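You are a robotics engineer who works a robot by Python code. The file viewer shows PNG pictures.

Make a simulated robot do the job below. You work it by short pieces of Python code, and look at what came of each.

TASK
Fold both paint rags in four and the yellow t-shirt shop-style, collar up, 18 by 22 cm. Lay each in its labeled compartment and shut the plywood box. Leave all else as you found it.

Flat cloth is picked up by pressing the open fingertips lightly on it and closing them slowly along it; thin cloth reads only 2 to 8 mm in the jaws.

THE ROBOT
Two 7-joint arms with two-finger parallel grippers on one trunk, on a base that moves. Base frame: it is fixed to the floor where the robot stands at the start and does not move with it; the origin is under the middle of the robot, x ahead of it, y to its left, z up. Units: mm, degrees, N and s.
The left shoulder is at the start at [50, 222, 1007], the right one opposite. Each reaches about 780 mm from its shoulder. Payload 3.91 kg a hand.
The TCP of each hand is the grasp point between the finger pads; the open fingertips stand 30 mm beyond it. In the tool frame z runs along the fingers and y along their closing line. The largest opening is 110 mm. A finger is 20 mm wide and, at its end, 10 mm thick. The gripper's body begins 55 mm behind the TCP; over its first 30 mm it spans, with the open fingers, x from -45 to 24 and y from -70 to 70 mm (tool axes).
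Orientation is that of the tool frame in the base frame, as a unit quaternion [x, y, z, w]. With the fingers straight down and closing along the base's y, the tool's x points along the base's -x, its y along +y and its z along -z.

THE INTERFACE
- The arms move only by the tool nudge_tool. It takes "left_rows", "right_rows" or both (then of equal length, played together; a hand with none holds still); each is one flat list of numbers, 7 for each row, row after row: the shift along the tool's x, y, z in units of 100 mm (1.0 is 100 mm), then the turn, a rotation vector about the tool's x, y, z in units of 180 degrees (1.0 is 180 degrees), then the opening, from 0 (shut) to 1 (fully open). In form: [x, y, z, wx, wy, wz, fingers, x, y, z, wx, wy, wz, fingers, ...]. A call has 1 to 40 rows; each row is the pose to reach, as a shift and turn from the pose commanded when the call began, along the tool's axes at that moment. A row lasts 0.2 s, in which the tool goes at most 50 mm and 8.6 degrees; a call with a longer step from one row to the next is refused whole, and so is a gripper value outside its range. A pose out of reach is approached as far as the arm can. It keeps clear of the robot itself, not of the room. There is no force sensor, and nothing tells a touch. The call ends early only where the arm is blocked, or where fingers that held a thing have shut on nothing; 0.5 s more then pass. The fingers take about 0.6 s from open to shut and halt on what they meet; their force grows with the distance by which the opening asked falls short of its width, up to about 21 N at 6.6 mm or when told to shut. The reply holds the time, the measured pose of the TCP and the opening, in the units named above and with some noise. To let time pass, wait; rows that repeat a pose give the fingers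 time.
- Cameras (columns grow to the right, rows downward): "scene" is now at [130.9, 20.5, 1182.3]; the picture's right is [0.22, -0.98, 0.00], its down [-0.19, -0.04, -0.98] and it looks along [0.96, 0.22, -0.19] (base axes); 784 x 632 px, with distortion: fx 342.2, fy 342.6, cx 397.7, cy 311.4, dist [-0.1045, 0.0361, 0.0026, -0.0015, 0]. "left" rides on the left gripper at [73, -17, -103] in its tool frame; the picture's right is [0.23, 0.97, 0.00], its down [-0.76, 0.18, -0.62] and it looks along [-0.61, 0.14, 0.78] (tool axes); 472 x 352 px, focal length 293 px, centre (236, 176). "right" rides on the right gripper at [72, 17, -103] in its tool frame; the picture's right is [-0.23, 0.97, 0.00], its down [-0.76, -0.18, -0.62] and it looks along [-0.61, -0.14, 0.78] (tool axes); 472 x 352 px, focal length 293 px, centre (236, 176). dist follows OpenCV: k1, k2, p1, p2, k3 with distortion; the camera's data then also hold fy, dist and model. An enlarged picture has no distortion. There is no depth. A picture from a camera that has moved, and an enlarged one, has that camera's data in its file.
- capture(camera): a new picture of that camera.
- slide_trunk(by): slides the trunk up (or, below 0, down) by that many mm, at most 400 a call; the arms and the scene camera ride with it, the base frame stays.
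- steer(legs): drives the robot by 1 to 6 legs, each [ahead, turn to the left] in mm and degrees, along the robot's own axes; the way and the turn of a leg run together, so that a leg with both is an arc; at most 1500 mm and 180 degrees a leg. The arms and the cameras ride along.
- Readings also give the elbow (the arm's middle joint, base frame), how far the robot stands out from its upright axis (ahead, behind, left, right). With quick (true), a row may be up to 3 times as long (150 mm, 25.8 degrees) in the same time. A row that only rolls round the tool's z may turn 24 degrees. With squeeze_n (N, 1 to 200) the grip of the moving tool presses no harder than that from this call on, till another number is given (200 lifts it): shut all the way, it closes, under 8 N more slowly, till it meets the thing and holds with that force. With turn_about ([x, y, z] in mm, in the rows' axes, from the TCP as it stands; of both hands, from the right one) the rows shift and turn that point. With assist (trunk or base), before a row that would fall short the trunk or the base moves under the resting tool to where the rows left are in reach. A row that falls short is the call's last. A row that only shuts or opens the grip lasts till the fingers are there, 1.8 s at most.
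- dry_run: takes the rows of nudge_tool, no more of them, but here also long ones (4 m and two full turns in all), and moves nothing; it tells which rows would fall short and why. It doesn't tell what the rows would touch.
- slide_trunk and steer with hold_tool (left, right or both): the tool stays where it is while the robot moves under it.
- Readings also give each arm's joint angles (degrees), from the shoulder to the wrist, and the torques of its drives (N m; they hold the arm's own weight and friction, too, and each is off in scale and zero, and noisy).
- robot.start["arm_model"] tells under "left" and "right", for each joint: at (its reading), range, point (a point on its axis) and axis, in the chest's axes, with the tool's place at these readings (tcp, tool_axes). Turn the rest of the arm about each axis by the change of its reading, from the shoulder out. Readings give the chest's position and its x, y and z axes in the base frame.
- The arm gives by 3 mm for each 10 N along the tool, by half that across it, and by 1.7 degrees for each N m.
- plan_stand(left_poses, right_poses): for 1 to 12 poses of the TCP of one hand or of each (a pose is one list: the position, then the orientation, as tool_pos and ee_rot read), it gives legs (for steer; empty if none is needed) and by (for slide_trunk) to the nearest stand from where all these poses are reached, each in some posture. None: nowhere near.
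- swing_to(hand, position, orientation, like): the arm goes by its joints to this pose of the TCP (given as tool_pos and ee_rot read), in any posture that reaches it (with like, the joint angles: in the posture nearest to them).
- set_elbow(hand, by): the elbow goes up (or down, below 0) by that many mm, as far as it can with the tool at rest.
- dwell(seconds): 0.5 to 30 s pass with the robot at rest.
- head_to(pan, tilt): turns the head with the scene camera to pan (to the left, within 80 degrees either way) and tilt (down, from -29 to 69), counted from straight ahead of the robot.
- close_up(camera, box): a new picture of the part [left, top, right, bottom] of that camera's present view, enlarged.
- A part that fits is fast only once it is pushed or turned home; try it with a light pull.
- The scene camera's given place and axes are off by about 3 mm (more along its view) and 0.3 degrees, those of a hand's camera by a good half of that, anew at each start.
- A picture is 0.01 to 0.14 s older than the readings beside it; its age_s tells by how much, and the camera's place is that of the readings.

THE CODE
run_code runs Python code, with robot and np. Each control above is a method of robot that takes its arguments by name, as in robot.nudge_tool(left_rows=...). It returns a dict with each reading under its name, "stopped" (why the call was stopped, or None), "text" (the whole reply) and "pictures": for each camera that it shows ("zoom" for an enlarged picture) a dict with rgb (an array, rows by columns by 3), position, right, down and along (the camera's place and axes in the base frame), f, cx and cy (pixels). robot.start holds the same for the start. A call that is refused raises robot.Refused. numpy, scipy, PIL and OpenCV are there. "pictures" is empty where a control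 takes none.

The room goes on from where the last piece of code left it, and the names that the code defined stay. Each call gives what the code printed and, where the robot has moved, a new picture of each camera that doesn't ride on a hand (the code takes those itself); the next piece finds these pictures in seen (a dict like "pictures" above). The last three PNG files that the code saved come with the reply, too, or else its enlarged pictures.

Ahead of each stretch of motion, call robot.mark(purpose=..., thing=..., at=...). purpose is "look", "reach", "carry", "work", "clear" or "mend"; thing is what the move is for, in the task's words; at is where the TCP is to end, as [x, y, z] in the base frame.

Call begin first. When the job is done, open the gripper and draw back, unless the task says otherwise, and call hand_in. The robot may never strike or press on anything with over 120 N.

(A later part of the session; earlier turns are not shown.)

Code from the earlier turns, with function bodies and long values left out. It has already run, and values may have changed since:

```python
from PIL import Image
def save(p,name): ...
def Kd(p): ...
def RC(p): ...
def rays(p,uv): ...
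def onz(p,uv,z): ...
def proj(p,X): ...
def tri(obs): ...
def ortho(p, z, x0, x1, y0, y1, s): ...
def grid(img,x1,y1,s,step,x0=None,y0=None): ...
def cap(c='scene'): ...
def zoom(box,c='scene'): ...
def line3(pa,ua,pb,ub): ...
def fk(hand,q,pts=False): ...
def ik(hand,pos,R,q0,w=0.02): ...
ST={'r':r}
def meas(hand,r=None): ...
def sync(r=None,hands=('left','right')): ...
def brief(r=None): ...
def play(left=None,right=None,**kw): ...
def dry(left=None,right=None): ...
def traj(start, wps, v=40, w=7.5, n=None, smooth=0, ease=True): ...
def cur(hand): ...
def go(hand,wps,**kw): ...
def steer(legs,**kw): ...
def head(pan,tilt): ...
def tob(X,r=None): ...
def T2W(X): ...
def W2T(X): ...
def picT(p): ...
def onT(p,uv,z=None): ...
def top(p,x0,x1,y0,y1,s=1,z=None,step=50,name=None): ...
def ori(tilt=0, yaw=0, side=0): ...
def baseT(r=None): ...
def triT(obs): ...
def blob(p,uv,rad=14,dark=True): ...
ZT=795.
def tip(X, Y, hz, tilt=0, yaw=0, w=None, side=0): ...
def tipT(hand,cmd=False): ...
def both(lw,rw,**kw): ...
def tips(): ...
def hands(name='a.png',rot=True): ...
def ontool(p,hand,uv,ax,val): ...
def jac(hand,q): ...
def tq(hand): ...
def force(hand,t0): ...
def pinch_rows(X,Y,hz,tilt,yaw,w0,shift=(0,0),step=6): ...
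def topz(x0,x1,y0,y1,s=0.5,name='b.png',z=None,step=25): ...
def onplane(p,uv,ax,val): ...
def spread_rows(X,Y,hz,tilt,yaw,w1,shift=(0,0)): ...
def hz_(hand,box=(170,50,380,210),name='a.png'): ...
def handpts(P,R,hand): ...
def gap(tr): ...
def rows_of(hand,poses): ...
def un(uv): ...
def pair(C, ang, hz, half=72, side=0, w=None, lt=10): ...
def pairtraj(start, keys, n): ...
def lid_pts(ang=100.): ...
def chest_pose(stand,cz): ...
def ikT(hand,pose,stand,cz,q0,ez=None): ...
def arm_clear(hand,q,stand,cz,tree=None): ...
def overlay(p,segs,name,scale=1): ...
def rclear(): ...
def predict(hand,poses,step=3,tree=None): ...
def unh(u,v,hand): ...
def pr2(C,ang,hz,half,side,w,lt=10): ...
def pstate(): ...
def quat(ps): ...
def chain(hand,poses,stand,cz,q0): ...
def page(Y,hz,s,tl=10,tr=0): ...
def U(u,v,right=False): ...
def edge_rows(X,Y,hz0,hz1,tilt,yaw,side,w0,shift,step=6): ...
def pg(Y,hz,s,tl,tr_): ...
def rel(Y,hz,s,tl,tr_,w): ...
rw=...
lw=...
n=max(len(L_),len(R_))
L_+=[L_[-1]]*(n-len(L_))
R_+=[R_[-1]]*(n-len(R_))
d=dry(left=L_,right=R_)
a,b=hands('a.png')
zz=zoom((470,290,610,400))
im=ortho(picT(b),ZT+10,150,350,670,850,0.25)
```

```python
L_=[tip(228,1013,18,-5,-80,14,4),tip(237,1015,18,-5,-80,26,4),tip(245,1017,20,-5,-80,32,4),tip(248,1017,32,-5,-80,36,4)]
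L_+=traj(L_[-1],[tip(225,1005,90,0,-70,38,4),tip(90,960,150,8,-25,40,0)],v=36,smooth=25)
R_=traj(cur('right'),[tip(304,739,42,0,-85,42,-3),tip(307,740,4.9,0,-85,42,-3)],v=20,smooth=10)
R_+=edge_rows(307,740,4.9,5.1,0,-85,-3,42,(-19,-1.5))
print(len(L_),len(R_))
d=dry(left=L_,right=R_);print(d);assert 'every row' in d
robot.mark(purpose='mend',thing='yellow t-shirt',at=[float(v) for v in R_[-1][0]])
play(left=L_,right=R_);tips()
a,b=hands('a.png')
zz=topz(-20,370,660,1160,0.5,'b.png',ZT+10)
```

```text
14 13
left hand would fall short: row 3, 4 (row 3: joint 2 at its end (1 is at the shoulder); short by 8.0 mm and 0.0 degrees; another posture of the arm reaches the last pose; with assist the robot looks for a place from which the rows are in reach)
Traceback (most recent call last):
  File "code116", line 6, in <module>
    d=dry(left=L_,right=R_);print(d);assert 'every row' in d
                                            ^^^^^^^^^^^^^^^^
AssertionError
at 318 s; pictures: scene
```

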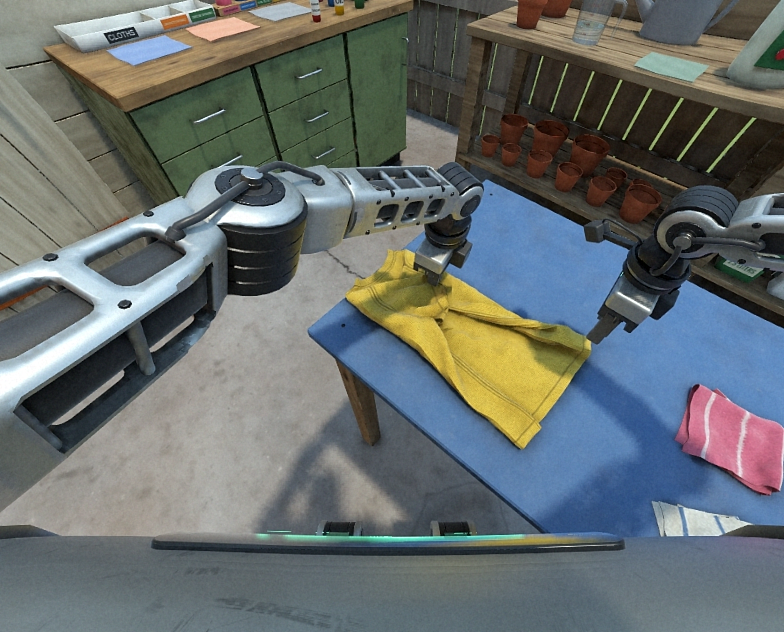

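```python
L_=[tip(228,1013,19,-5,-80,14,7),tip(237,1015,20,-5,-80,26,10),tip(245,1017,22,-5,-80,32,12),tip(247,1017,34,-5,-80,36,13)]
L_+=traj(L_[-1],[tip(222,1005,90,0,-70,38,10),tip(90,960,150,8,-25,40,0)],v=36,smooth=25)
d=dry(left=L_,right=R_);print(d);assert 'every row' in d
robot.mark(purpose='mend',thing='yellow t-shirt',at=[float(v) for v in R_[-1][0]])
play(left=L_,right=R_);tips()
a,b=hands('a.png')
zz=topz(-20,370,660,1160,0.5,'b.png',ZT+10)
```

```text
every row is in reach
t 321.4 l [ 89.8 960.2 150.5] d [-0.2  0.2  0.5] w 39.1 | r [289.8 740.7   8.2] d [1.8 2.2 3.1] w 3.4
at 321 s; pictures: scene, a.png, b.png
```

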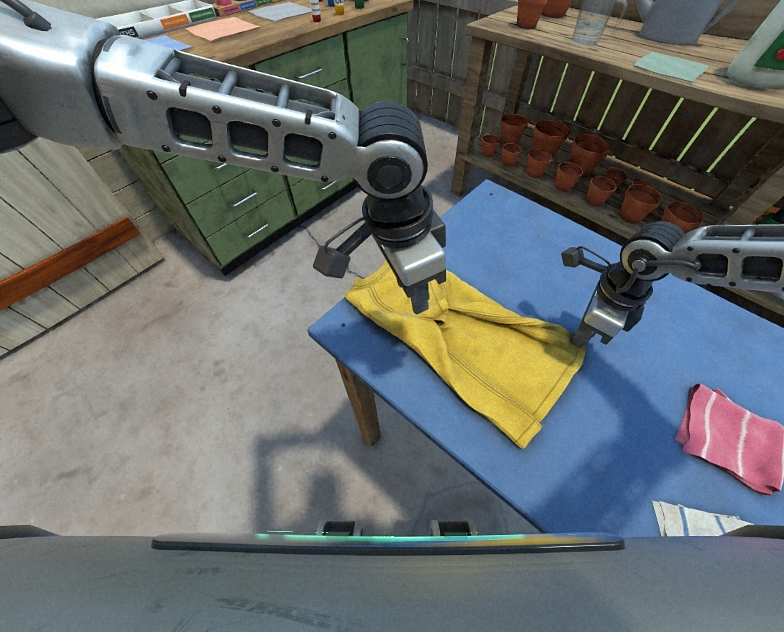

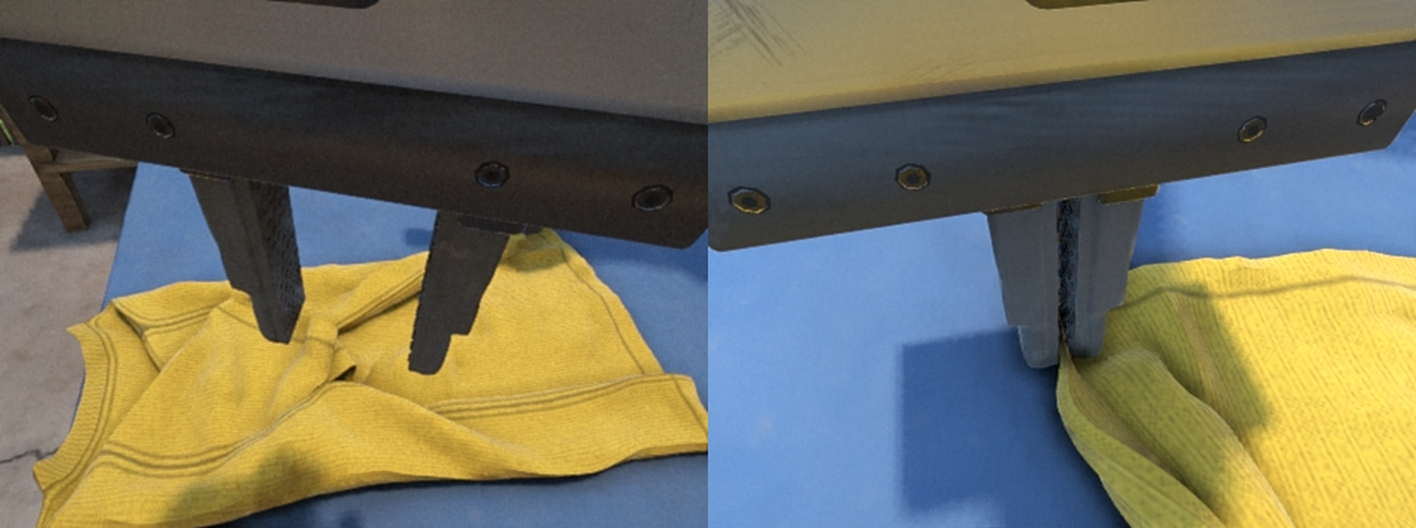

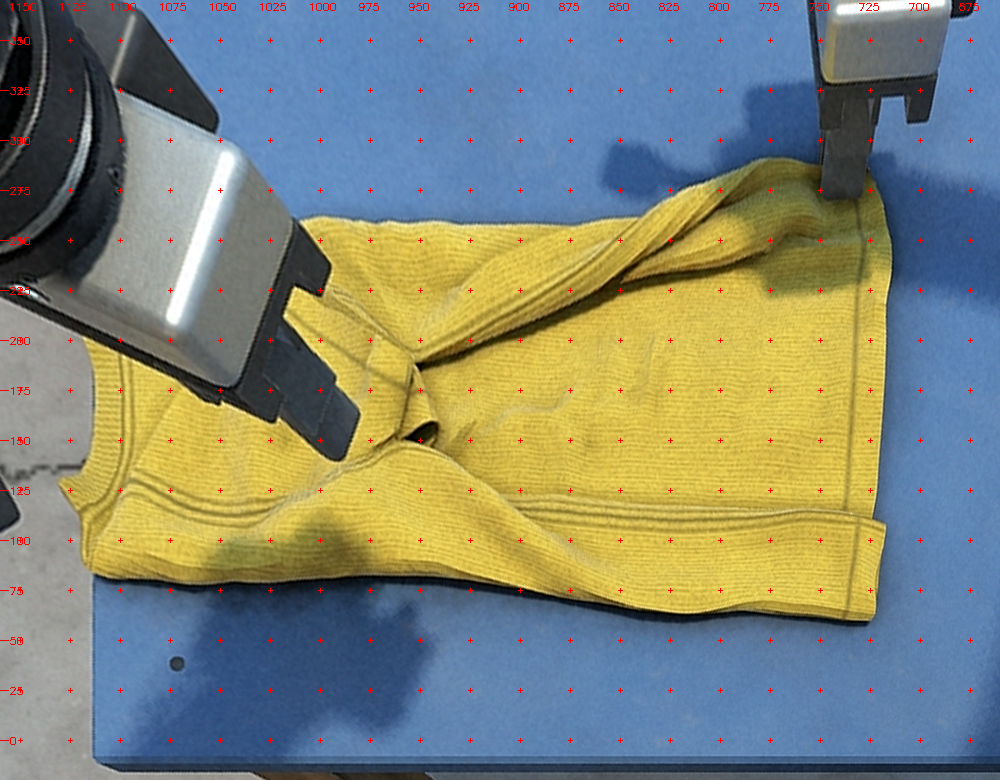

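```python
rw=[tip(302,734,24,0,-86,0,-2),tip(288,730,56,0,-88,0,0),tip(245,728,72,0,-90,0,0),tip(202,728,48,0,-90,0,2),tip(186,728,13,0,-90,0,3)]
R_=traj(cur('right'),rw,v=20,smooth=12)
d=dry(right=R_);print(d);assert 'every row' in d
robot.mark(purpose='mend',thing='yellow t-shirt',at=[float(v) for v in R_[-1][0]])
play(right=R_);tips()
a,b=hands('a.png')
zz=topz(-20,370,660,1160,0.5,'b.png',ZT+10)
```

```text
every row is in reach
t 324.0 l [ 90.1 960.3 150.1] d [0.1 0.3 0.1] w 39.1 | r [186.1 728.7  13.7] d [0.1 0.7 0.7] w 2.7
at 324 s; pictures: scene, a.png, b.png
```

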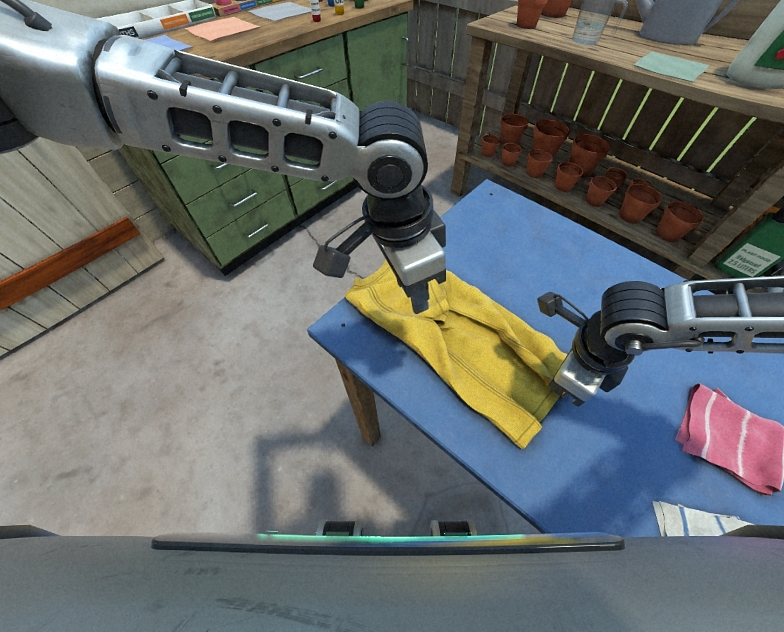

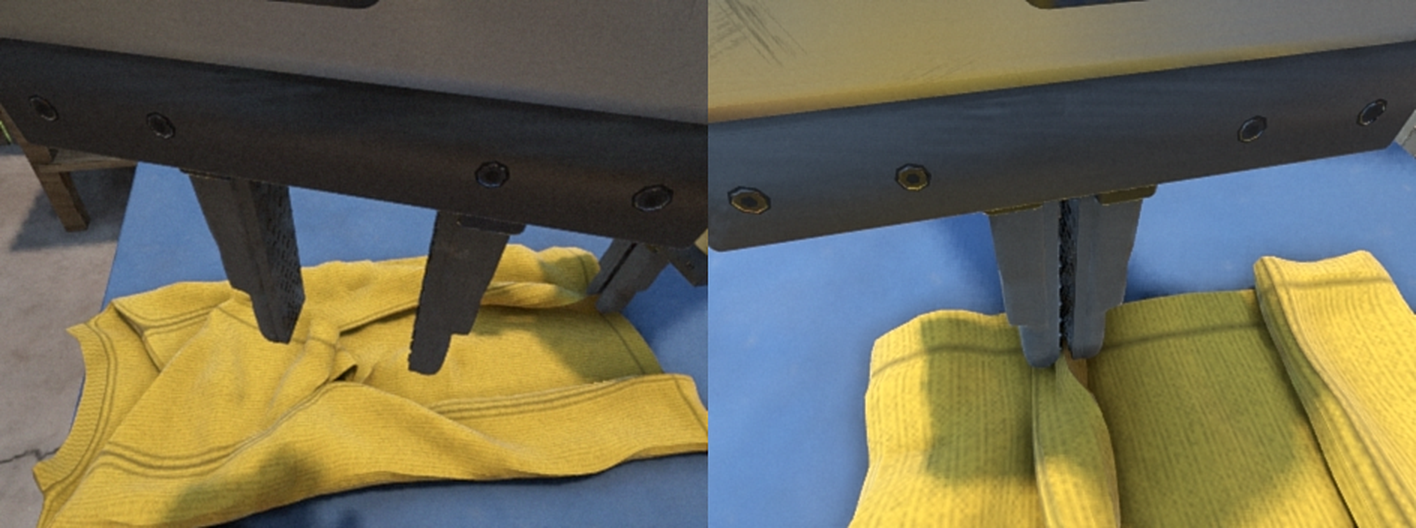

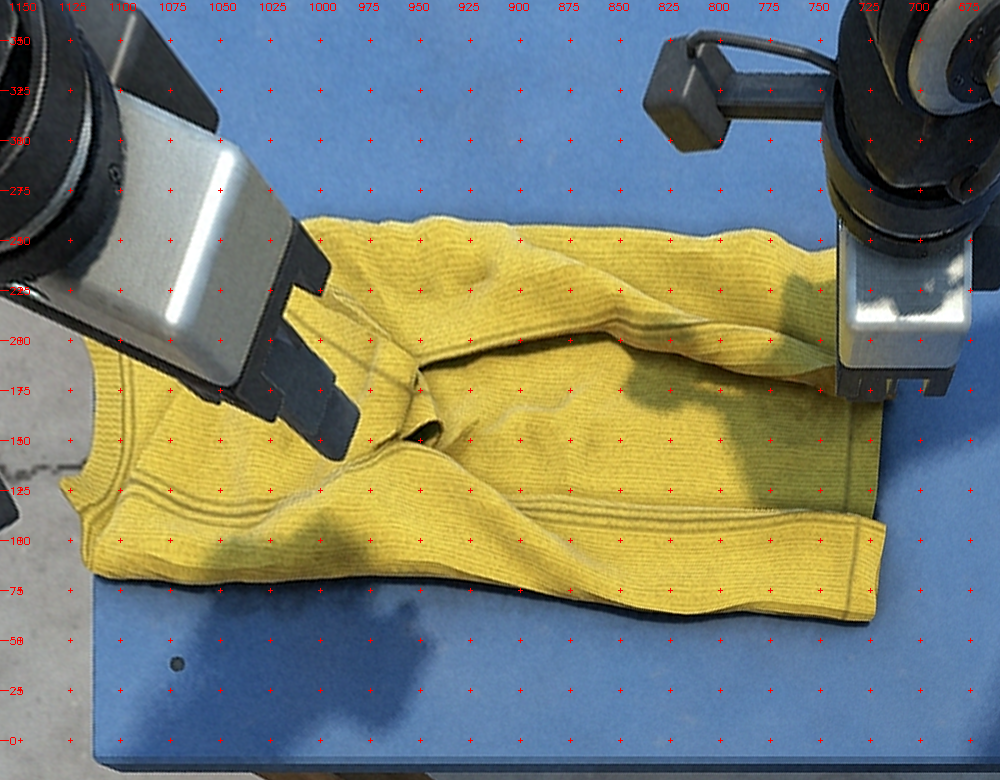

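```python
R_=[tip(179,728,12,0,-90,0,3),tip(174,728,12,0,-90,14,2),tip(165,728,12,0,-90,26,1),tip(157,728,14,0,-90,34,0),tip(154,728,26,0,-90,40,0)]
R_+=traj(R_[-1],[tip(170,745,75,0,-70,44,0),tip(222,850,105,0,0,46,0)],v=36,w=8,smooth=20)
L_=traj(cur('left'),[tip(40,880,120,10,15,46,0)],n=len(R_))
d=dry(left=L_,right=R_);print(d,gap(dict(left=L_,right=R_)))
print(chain('left',[tip(78,735,9,10,0,0,4),tip(78,655,25,12,0,0,0)],(-217,720,18),1208,np.array(ST['r']['left_joint angles'])))
```

```text
every row is in reach [123. 118. 111. 104.  92.  81.  65.  53.  46.  41.  38.  34.  32.  33.  35.  40.  46.  49.]
[(array([  75.,   -5., -115.,  101.,   60.,  -76.,   97.]), 0), (array([  72.,  -16., -112.,   93.,   60.,  -77.,  100.]), 0)]
at 324 s; pictures: scene
```

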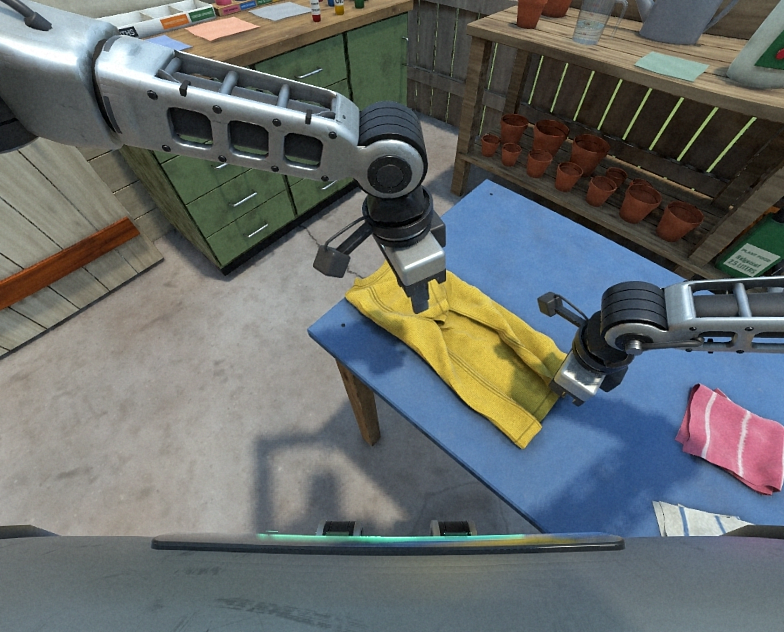

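```python
L_=traj(cur('left'),[tip(30,885,120,10,18,46,0)],n=12);L_+=[L_[-1]]*(len(R_)-len(L_))
print(gap(dict(left=L_,right=R_)))
robot.mark(purpose='reach',thing='yellow t-shirt',at=[float(v) for v in tip(232,725,10)[0]])
play(left=L_,right=R_);tips()
r=steer([[0,-23]]);print(r['stopped'],baseT());tips()
a,b=hands('a.png')
zz=topz(-20,370,660,1160,0.5,'b.png',ZT+10)
im=ortho(picT(a),ZT+10,30,300,660,860,0.35);im2=ortho(picT(b),ZT+10,30,300,660,860,0.35)
Image.fromarray(np.hstack([grid(im,300,860,0.35,25),grid(im2,300,860,0.35,25)])).save('c.png')
```

```text
[122. 117. 109. 101.  89.  78.  64.  57.  53.  50.  47.  45.  44.  44.  45.  47.  52.  54.]
t 328.1 l [ 30.2 884.7 119.6] d [ 0.2 -0.3 -0.4] w 45.2 | r [221.8 850.2 105.5] d [-0.2  0.2  0.5] w 46.2
t 330.0 stopped None base [1366.9, 601.6, -66.8] chest z 1208.4 out [480.0, 290.0, 300.0, 490.0]
  left [1446.   315.8  944.2] err [0. 0. 0.] z [0.0, -0.17, -0.99] y [1.0, 0.01, 0.0] w 45.2 q [98.0, 5.0, -112.0, 118.0, 77.0, -68.0, 94.0] el [1711.0, 372.0, 1243.0]
  right [1354.9  138.3  930.2] err [0. 0. 0.] z [0.0, -0.0, -1.0] y [0.95, -0.3, 0.0] w 46.2 q [95.0, 45.0, -114.0, 107.0, -92.0, 70.0, -78.0] el [1088.0, 183.0, 1221.0]
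None [-222.4  721.7   17.5]
t 330.0 l [ 74.9 771.6 119.6] d [0. 0. 0.] w 45.2 | r [237.5 663.9 105.2] d [0. 0. 0.] w 46.2
at 330 s; pictures: scene, a.png, b.png, c.png
```

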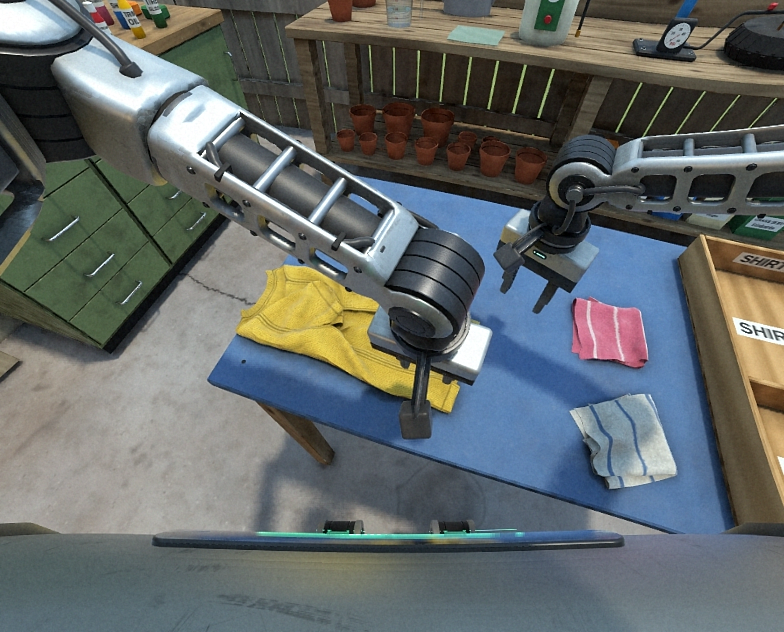

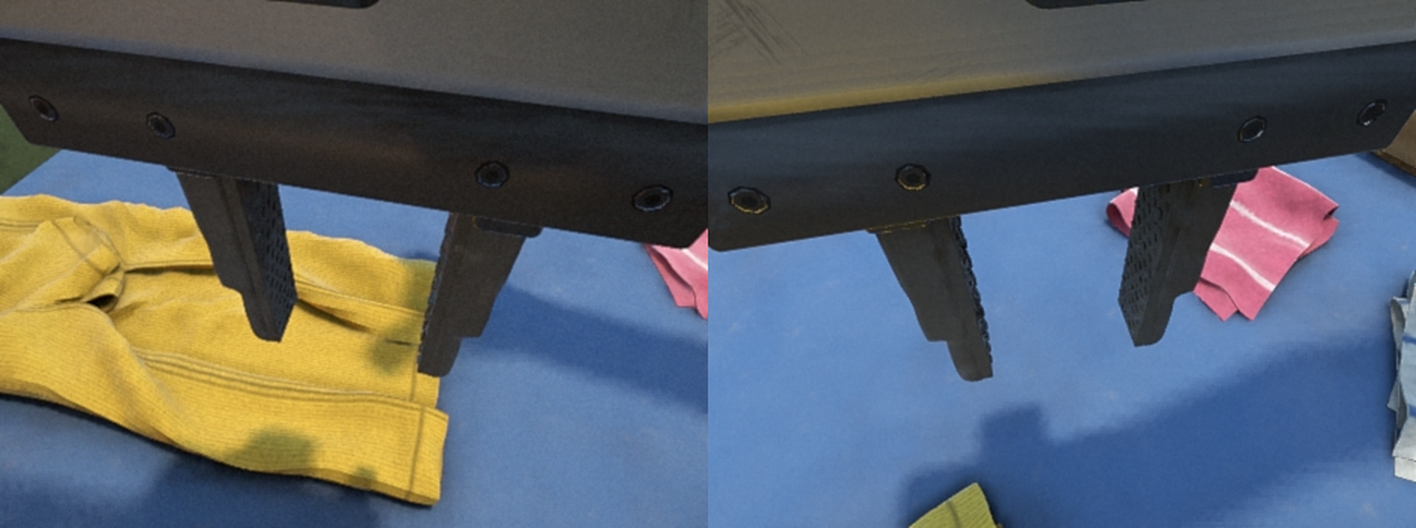

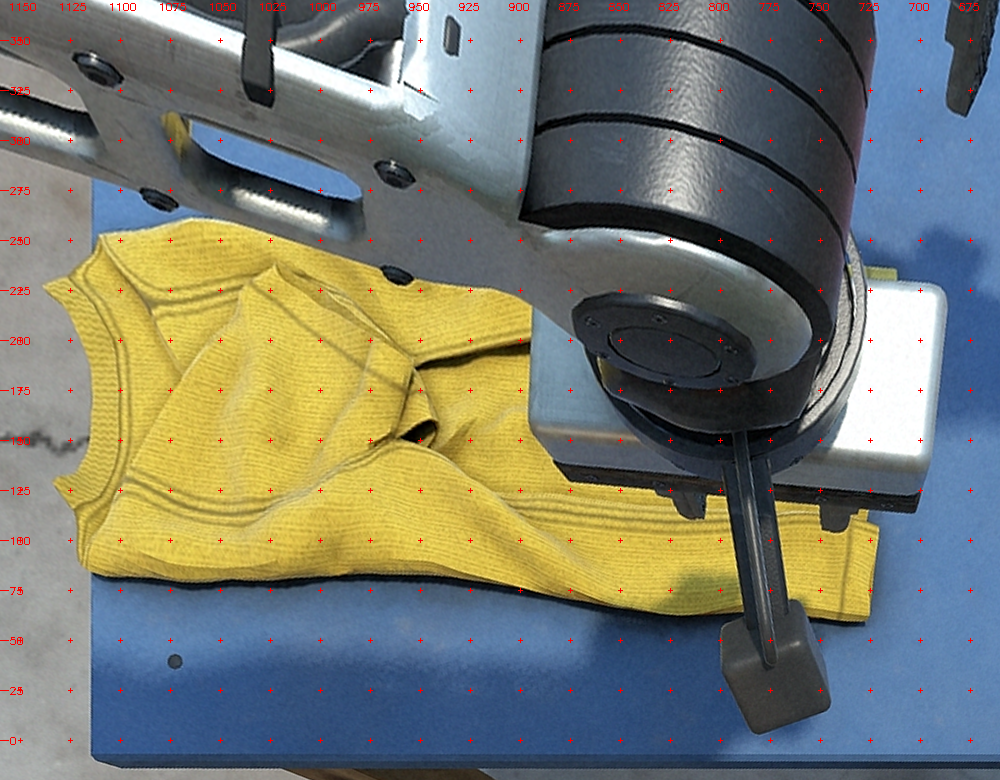

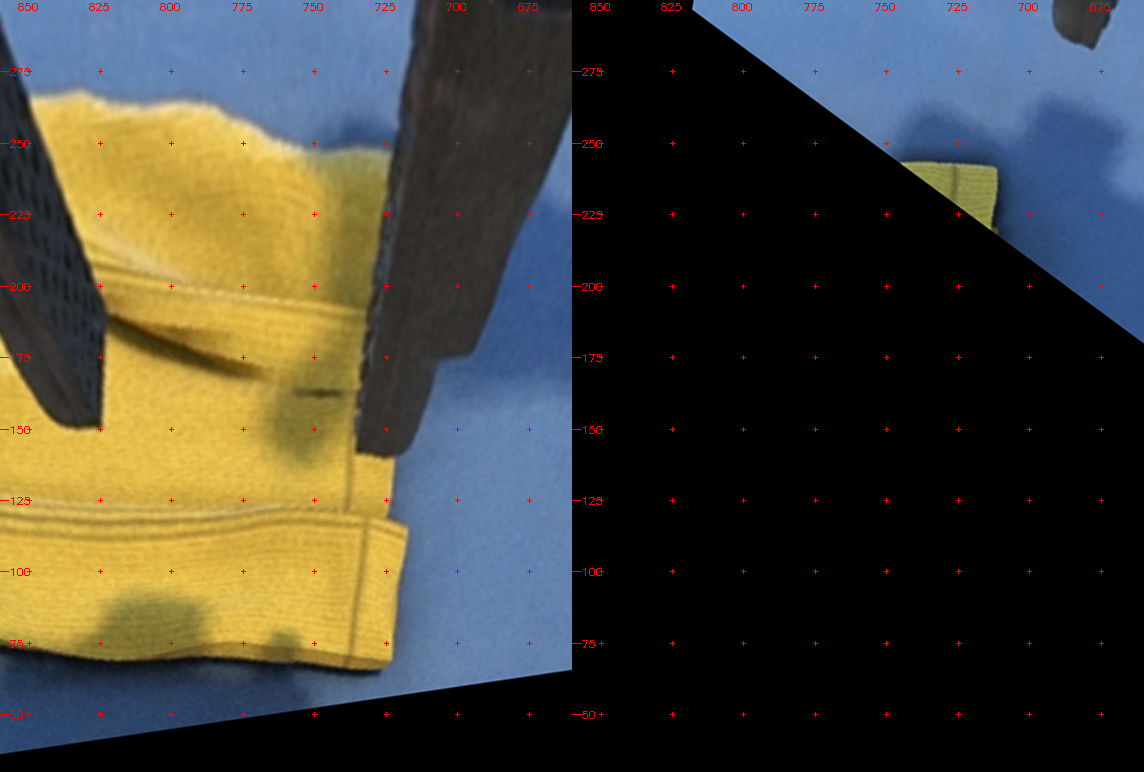

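```python
lw=[tip(82,730,45,6,-3,40,7),tip(82,728,7.2,6,-3,40,7)]
rw=[tip(228,716,45,0,0,40,7),tip(227,719,6.2,0,0,40,7)]
tr=both(lw,rw,v=24,smooth=10)
L_=tr['left']+edge_rows(82,728,7.2,7.4,6,-3,7,40,(0.8,18));R_=tr['right']+edge_rows(227,719,6.2,6.6,0,0,7,40,(0,18))
d=dry(left=L_,right=R_);print(d,gap(dict(left=L_,right=R_)))
```

```text
every row is in reach [49. 43. 31. 25. 19. 18. 18. 17. 17. 17. 17. 17. 17.]
at 330 s; pictures: scene
```

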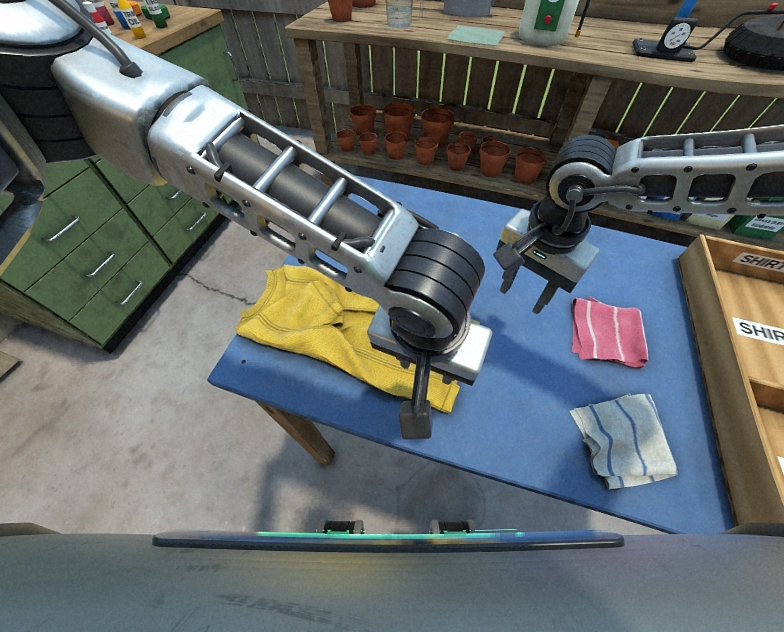

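```python
lw=[tip(80,730,45,10,-3,40,7),tip(81,728,7.7,9,-3,40,7)]
rw=[tip(230,716,45,0,0,40,7),tip(228,719,6.2,0,0,40,7)]
tr=both(lw,rw,v=24,smooth=10)
L_=tr['left']+edge_rows(81,728,7.7,7.9,9,-3,7,40,(0.8,18));R_=tr['right']+edge_rows(228,719,6.2,6.6,0,0,7,40,(0,18))
d=dry(left=L_,right=R_);print(d,gap(dict(left=L_,right=R_)));assert 'every row' in d
robot.mark(purpose='reach',thing='yellow t-shirt',at=[float(v) for v in R_[-1][0]])
play(left=L_,right=R_);tips()
a,b=hands('a.png')
```

```text
every row is in reach [50. 47. 39. 35. 30. 26. 25. 25. 25. 25. 24. 24. 24.]
t 332.9 l [ 81.6 744.8   9.4] d [-0.2 -1.2  1.5] w 3.4 | r [228.2 737.2   8.2] d [0.2 0.2 1.6] w 3.1
at 333 s; pictures: scene, a.png
```

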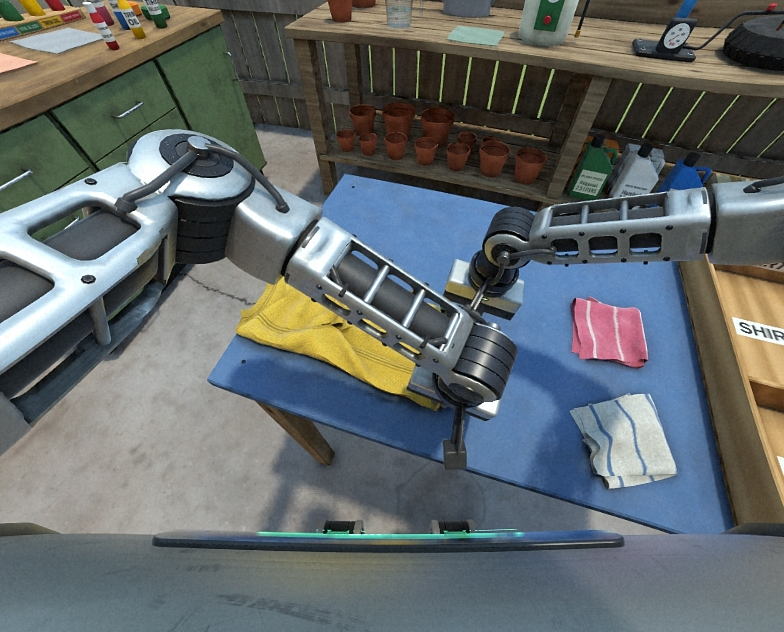

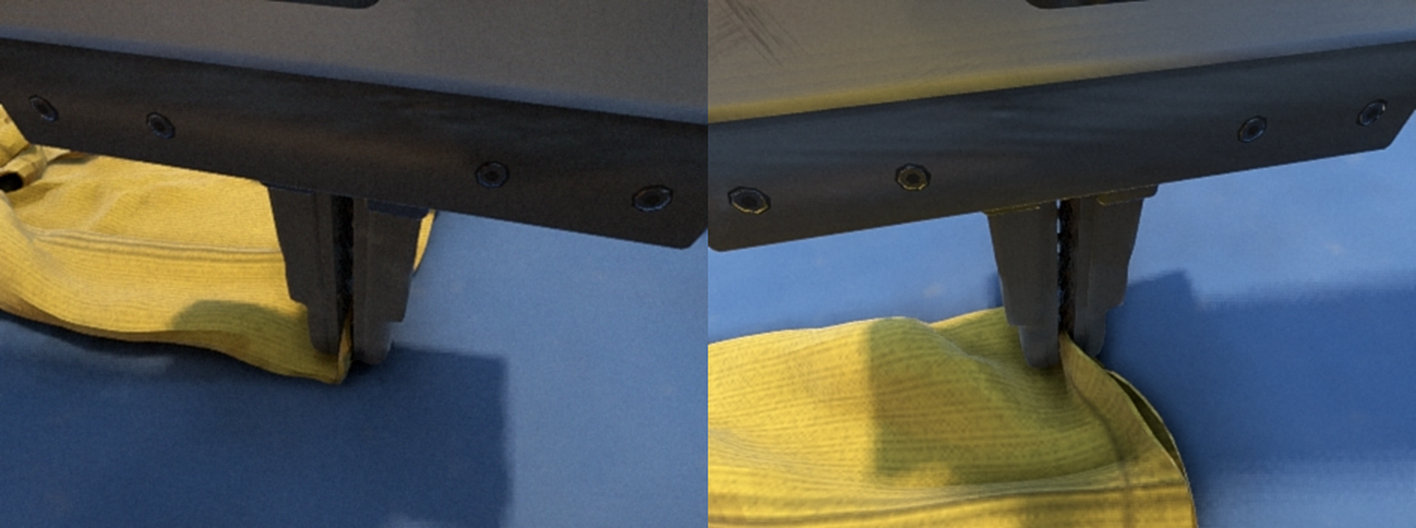

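```python
lw=[tip(81,735,24,10,-3,0,4),tip(78,655,24,12,-3,0,-3)]
rw=[tip(228,727,23,0,-2,0,4),tip(225,647,23,1,-3,0,-3)]
tr=both(lw,rw,v=22,smooth=8)
d=dry(**tr);print(d,gap(tr));assert 'every row' in d
robot.mark(purpose='work',thing='yellow t-shirt',at=[float(v) for v in rw[-1][0]])
play(**tr);tips()
a,b=hands('a.png')
zz=topz(-20,370,620,1160,0.5,'b.png',ZT+10)
```

```text
every row is in reach [26. 28. 29. 29. 30. 30.]
t 334.7 l [ 78.2 655.1  24. ] d [0.2 0.1 0. ] w 3.1 | r [225.  646.8  23.2] d [-0.  -0.2  0.2] w 3.1
at 335 s; pictures: scene, a.png, b.png
```

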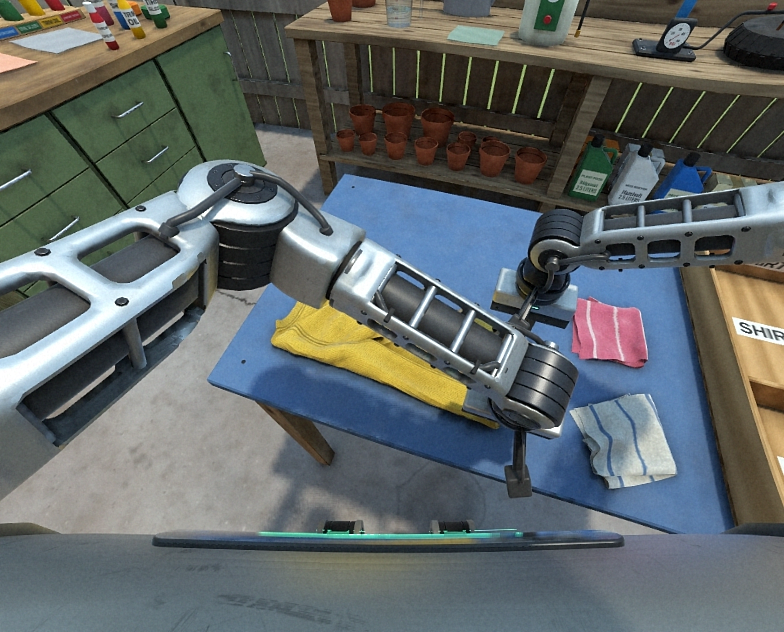

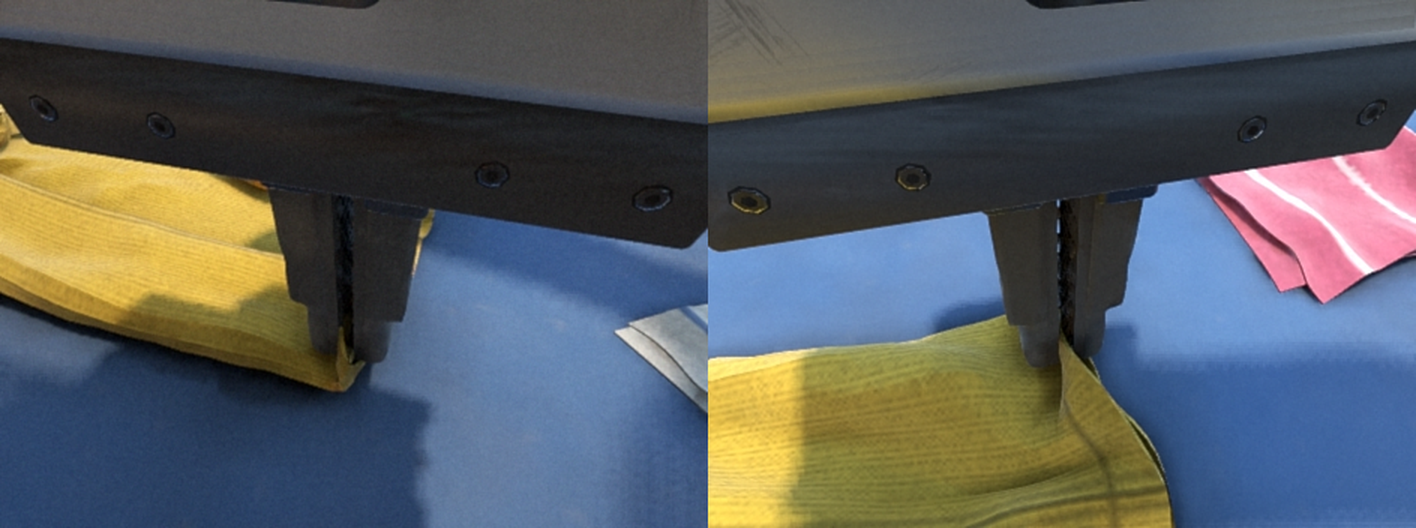

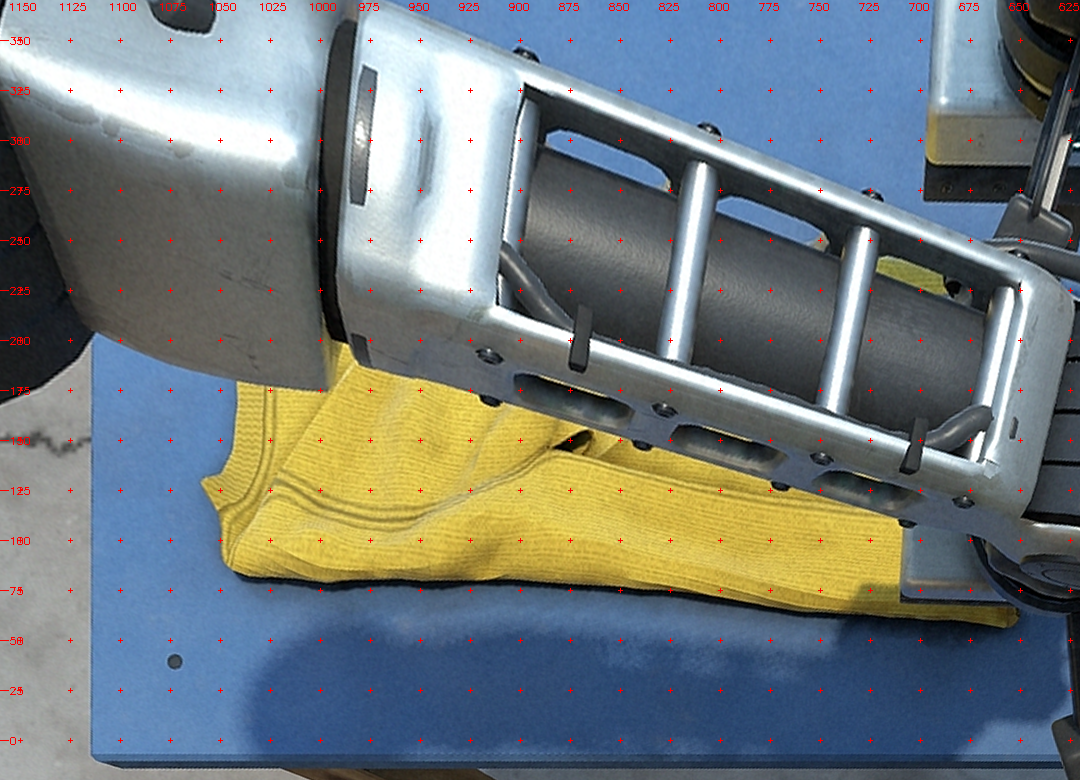

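```python
def hp(f,Y,hz,s,tl,tr_,w=0):
    return tip(78+21*f,Y+4.5,hz+1,tl,-3,w,s),tip(225+21*f,Y-4.5,hz,tr_,-3,w,s)
K=[hp(.1,686,102,0,15,3),hp(.3,756,158,4,18,6),hp(.5,838,176,8,20,9),hp(.6,878,171,9,20,9)]
tr=both([k[0] for k in K],[k[1] for k in K],v=28,smooth=20)
d=dry(**tr);print(d,gap(tr))
K2=[hp(.75,925,155,8,20,9),hp(.9,988,98,6,20,9),hp(1,1015,45,4,20,10),hp(1,1019,22,3,20,10)]
qL=np.array(ST['r']['left_joint angles']);qR=np.array(ST['r']['right_joint angles'])
for hd in(30,34):
    print(chain('left',[K[-1][0]]+[k[0] for k in K2],(-221,721,hd),1190,qL));print(chain('right',[K[-1][1]]+[k[1] for k in K2]+[tip(246,1022,12,8,-3,0,0)],(-221,721,hd),1190,qR))
```

```text
every row is in reach [30. 31. 32. 31. 30. 29. 28. 26. 25. 24. 24. 24.]
[(array([ 102.,   12., -104.,  123.,   72.,  -79.,   79.]), 0), (array([ 101.,   22., -107.,  124.,   69.,  -74.,   73.]), 0), (array([  95.,   32., -115.,  121.,   60.,  -64.,   64.]), 0), (array([  89.,   35., -119.,  115.,   55.,  -56.,   60.]), 0), (array([  86.,   35., -120.,  112.,   53.,  -52.,   59.]), 0)]
[(array([ 102.,   32., -107.,  104.,  -93.,   71.,  -74.]), 0), (array([  99.,   22., -107.,   92.,  -93.,   71.,  -75.]), 0), (array([  91.,    7., -108.,   71.,  -93.,   69.,  -81.]), 0), (array([  84.,   -2., -110.,   55.,  -94.,   67.,  -86.]), 0), (array([  81.,   -5., -111.,   48.,  -94.,   66.,  -88.]), 0), (array([  77.,  -12., -109.,   33.,  -92.,   69.,  -97.]), 0)]
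[(array([ 101.,    9., -103.,  120.,   72.,  -78.,   76.]), 0), (array([ 100.,   18., -106.,  121.,   69.,  -73.,   70.]), 0), (array([  94.,   28., -113.,  117.,   62.,  -63.,   61.]), 0), (array([  89.,   30., -117.,  111.,   57.,  -55.,   57.]), 0), (array([  86.,   30., -118.,  108.,   55.,  -52.,   56.]), 0)]
[(array([ 103.,   38., -108.,  108.,  -94.,   71.,  -72.]), 0), (array([ 100.,   28., -108.,   97.,  -94.,   71.,  -73.]), 0), (array([  92.,   14., -109.,   77.,  -94.,   68.,  -77.]), 0), (array([  85.,    4., -111.,   62.,  -95.,   66.,  -81.]), 0), (array([  82.,    1., -111.,   56.,  -96.,   65.,  -83.]), 0), (array([  79.,   -4., -110.,   44.,  -92.,   68.,  -91.]), 0)]
at 335 s; pictures: scene
```

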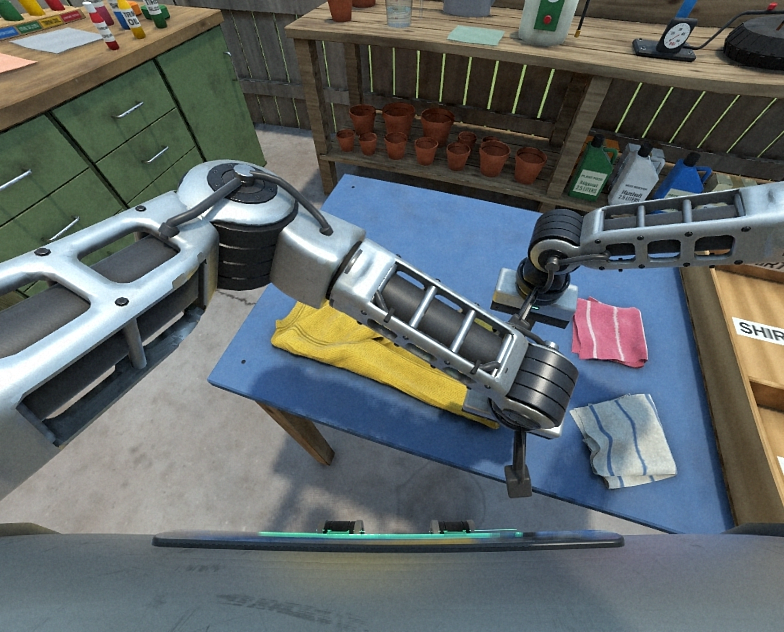

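```python
K=[hp(.1,686,102,0,14,2),hp(.3,756,158,3,16,4),hp(.5,838,176,5,17,5),hp(.6,878,171,6,16,4)]
tr=both([k[0] for k in K],[k[1] for k in K],v=28,smooth=20)
d=dry(**tr);print(d,gap(tr));assert 'every row' in d
robot.mark(purpose='work',thing='yellow t-shirt',at=[float(v) for v in hp(1,1019,22,2,13,2)[1][0]])
play(**tr);tips()
r=steer([[0,20]],hold_tool='both');print(r['stopped'],baseT());tips()
zz=topz(-20,370,760,1130,0.5,'c.png',ZT+10)
K2=[hp(.75,925,155,6,15,3),hp(.9,985,100,4,13,2),hp(1,1012,48,2,13,2)]
tr=both([k[0] for k in K2],[k[1] for k in K2],v=26,smooth=18)
d=dry(**tr);print(d,gap(tr))
a,b=hands('a.png')
```

```text
every row is in reach [30. 31. 32. 32. 32. 31. 30. 30. 29. 29. 30. 30.]
t 337.7 l [ 90.5 882.7 172. ] d [-0.1  0.2  0. ] w 3.1 | r [237.6 873.7 170.5] d [-0.   0.2 -0.5] w 3.1
t 341.7 stopped None base [1361.8, 600.9, -47.3] chest z 1207.6 out [500.0, 290.0, 300.0, 470.0]
  left [1554.4  313.9  995.6] err [0. 0. 0.] z [0.11, -0.27, -0.96] y [0.99, 0.04, 0.11] w 3.1 q [97.0, 6.0, -102.0, 114.0, 75.0, -76.0, 69.0] el [1774.0, 509.0, 1242.0]
  right [1559.8  160.3  995.9] err [0. 0. 0.] z [0.11, -0.07, -0.99] y [0.99, 0.05, 0.11] w 3.1 q [101.0, 42.0, -108.0, 106.0, -90.0, 72.0, -76.0] el [1263.0, 117.0, 1247.0]
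None [-222.2  716.6   37. ]
t 341.7 l [ 90.9 882.3 171.9] d [0. 0. 0.] w 3.1 | r [238.2 873.  171.1] d [0. 0. 0.] w 3.1
every row is in reach [31. 31. 32. 32. 31. 30. 30. 30. 30.]
at 342 s; pictures: scene, c.png, a.png
```

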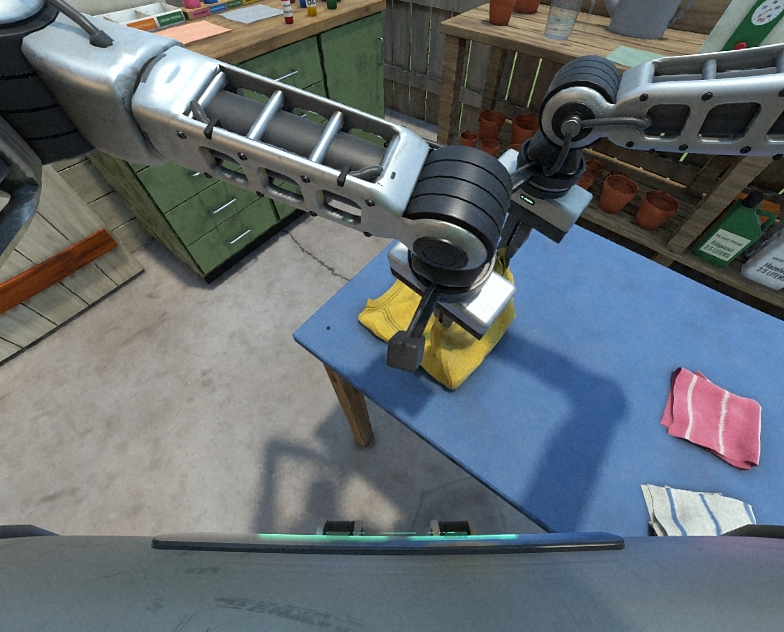

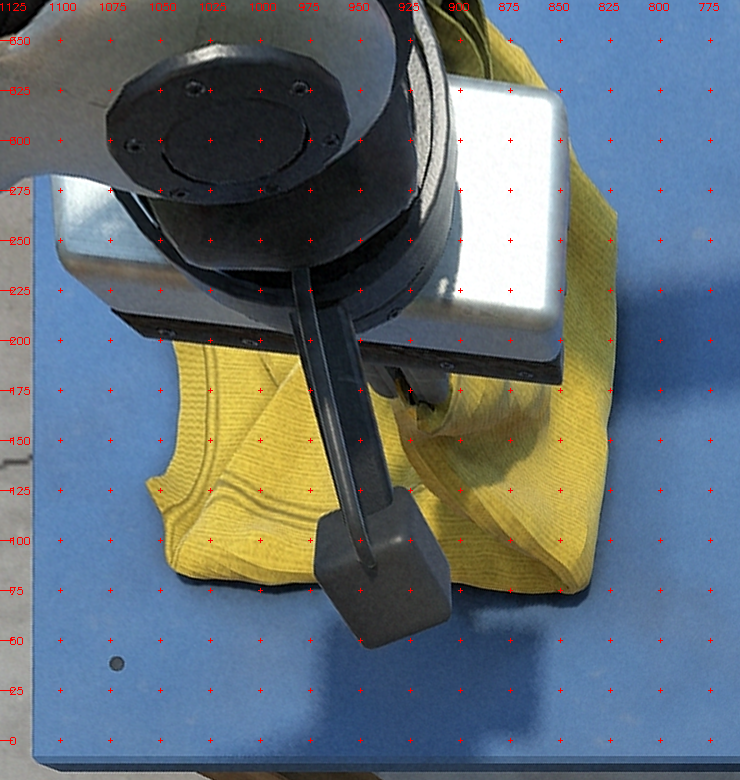

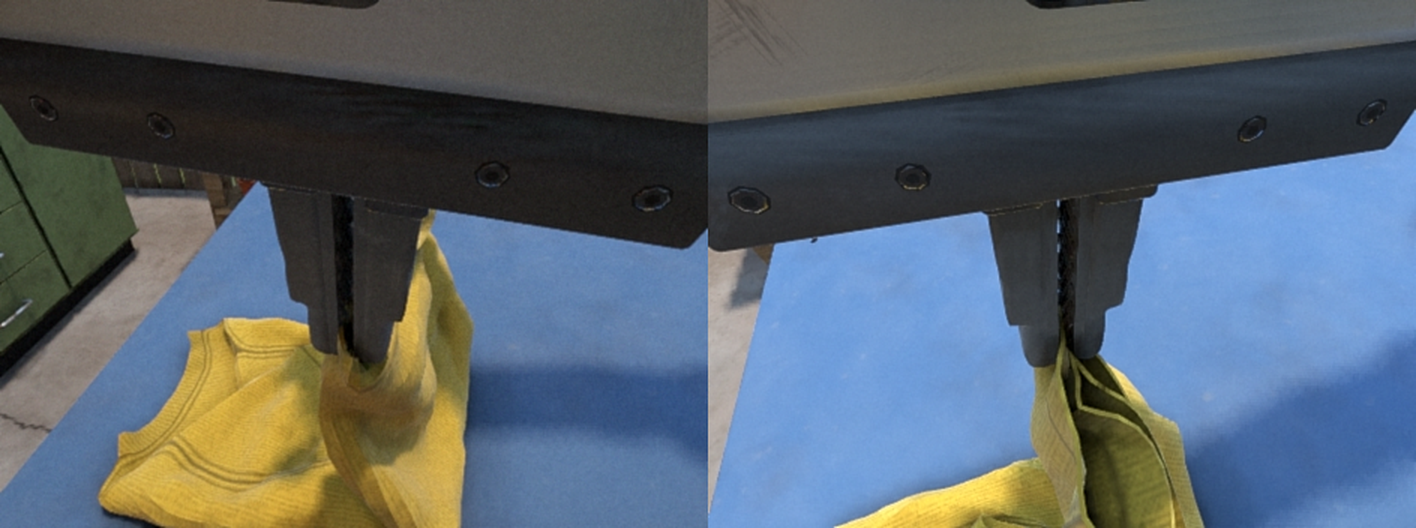

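```python
play(**tr);tips()
a,b=hands('a.png')
zz=topz(20,320,790,1110,0.4,'b.png',ZT+14)
im=ortho(picT(a),ZT+12,50,200,950,1100,0.3);im2=ortho(picT(b),ZT+12,170,320,950,1100,0.3)
Image.fromarray(np.hstack([grid(im,200,1100,0.3,25),grid(im2,320,1100,0.3,25)])).save('c.png')
```

```text
t 344.3 l [  98.8 1016.4   49. ] d [-0.2 -0.1 -0. ] w 3.1 | r [ 246.  1007.3   47.6] d [ 0.  -0.2 -0.4] w 3.1
at 346 s; pictures: scene, a.png, b.png, c.png
```

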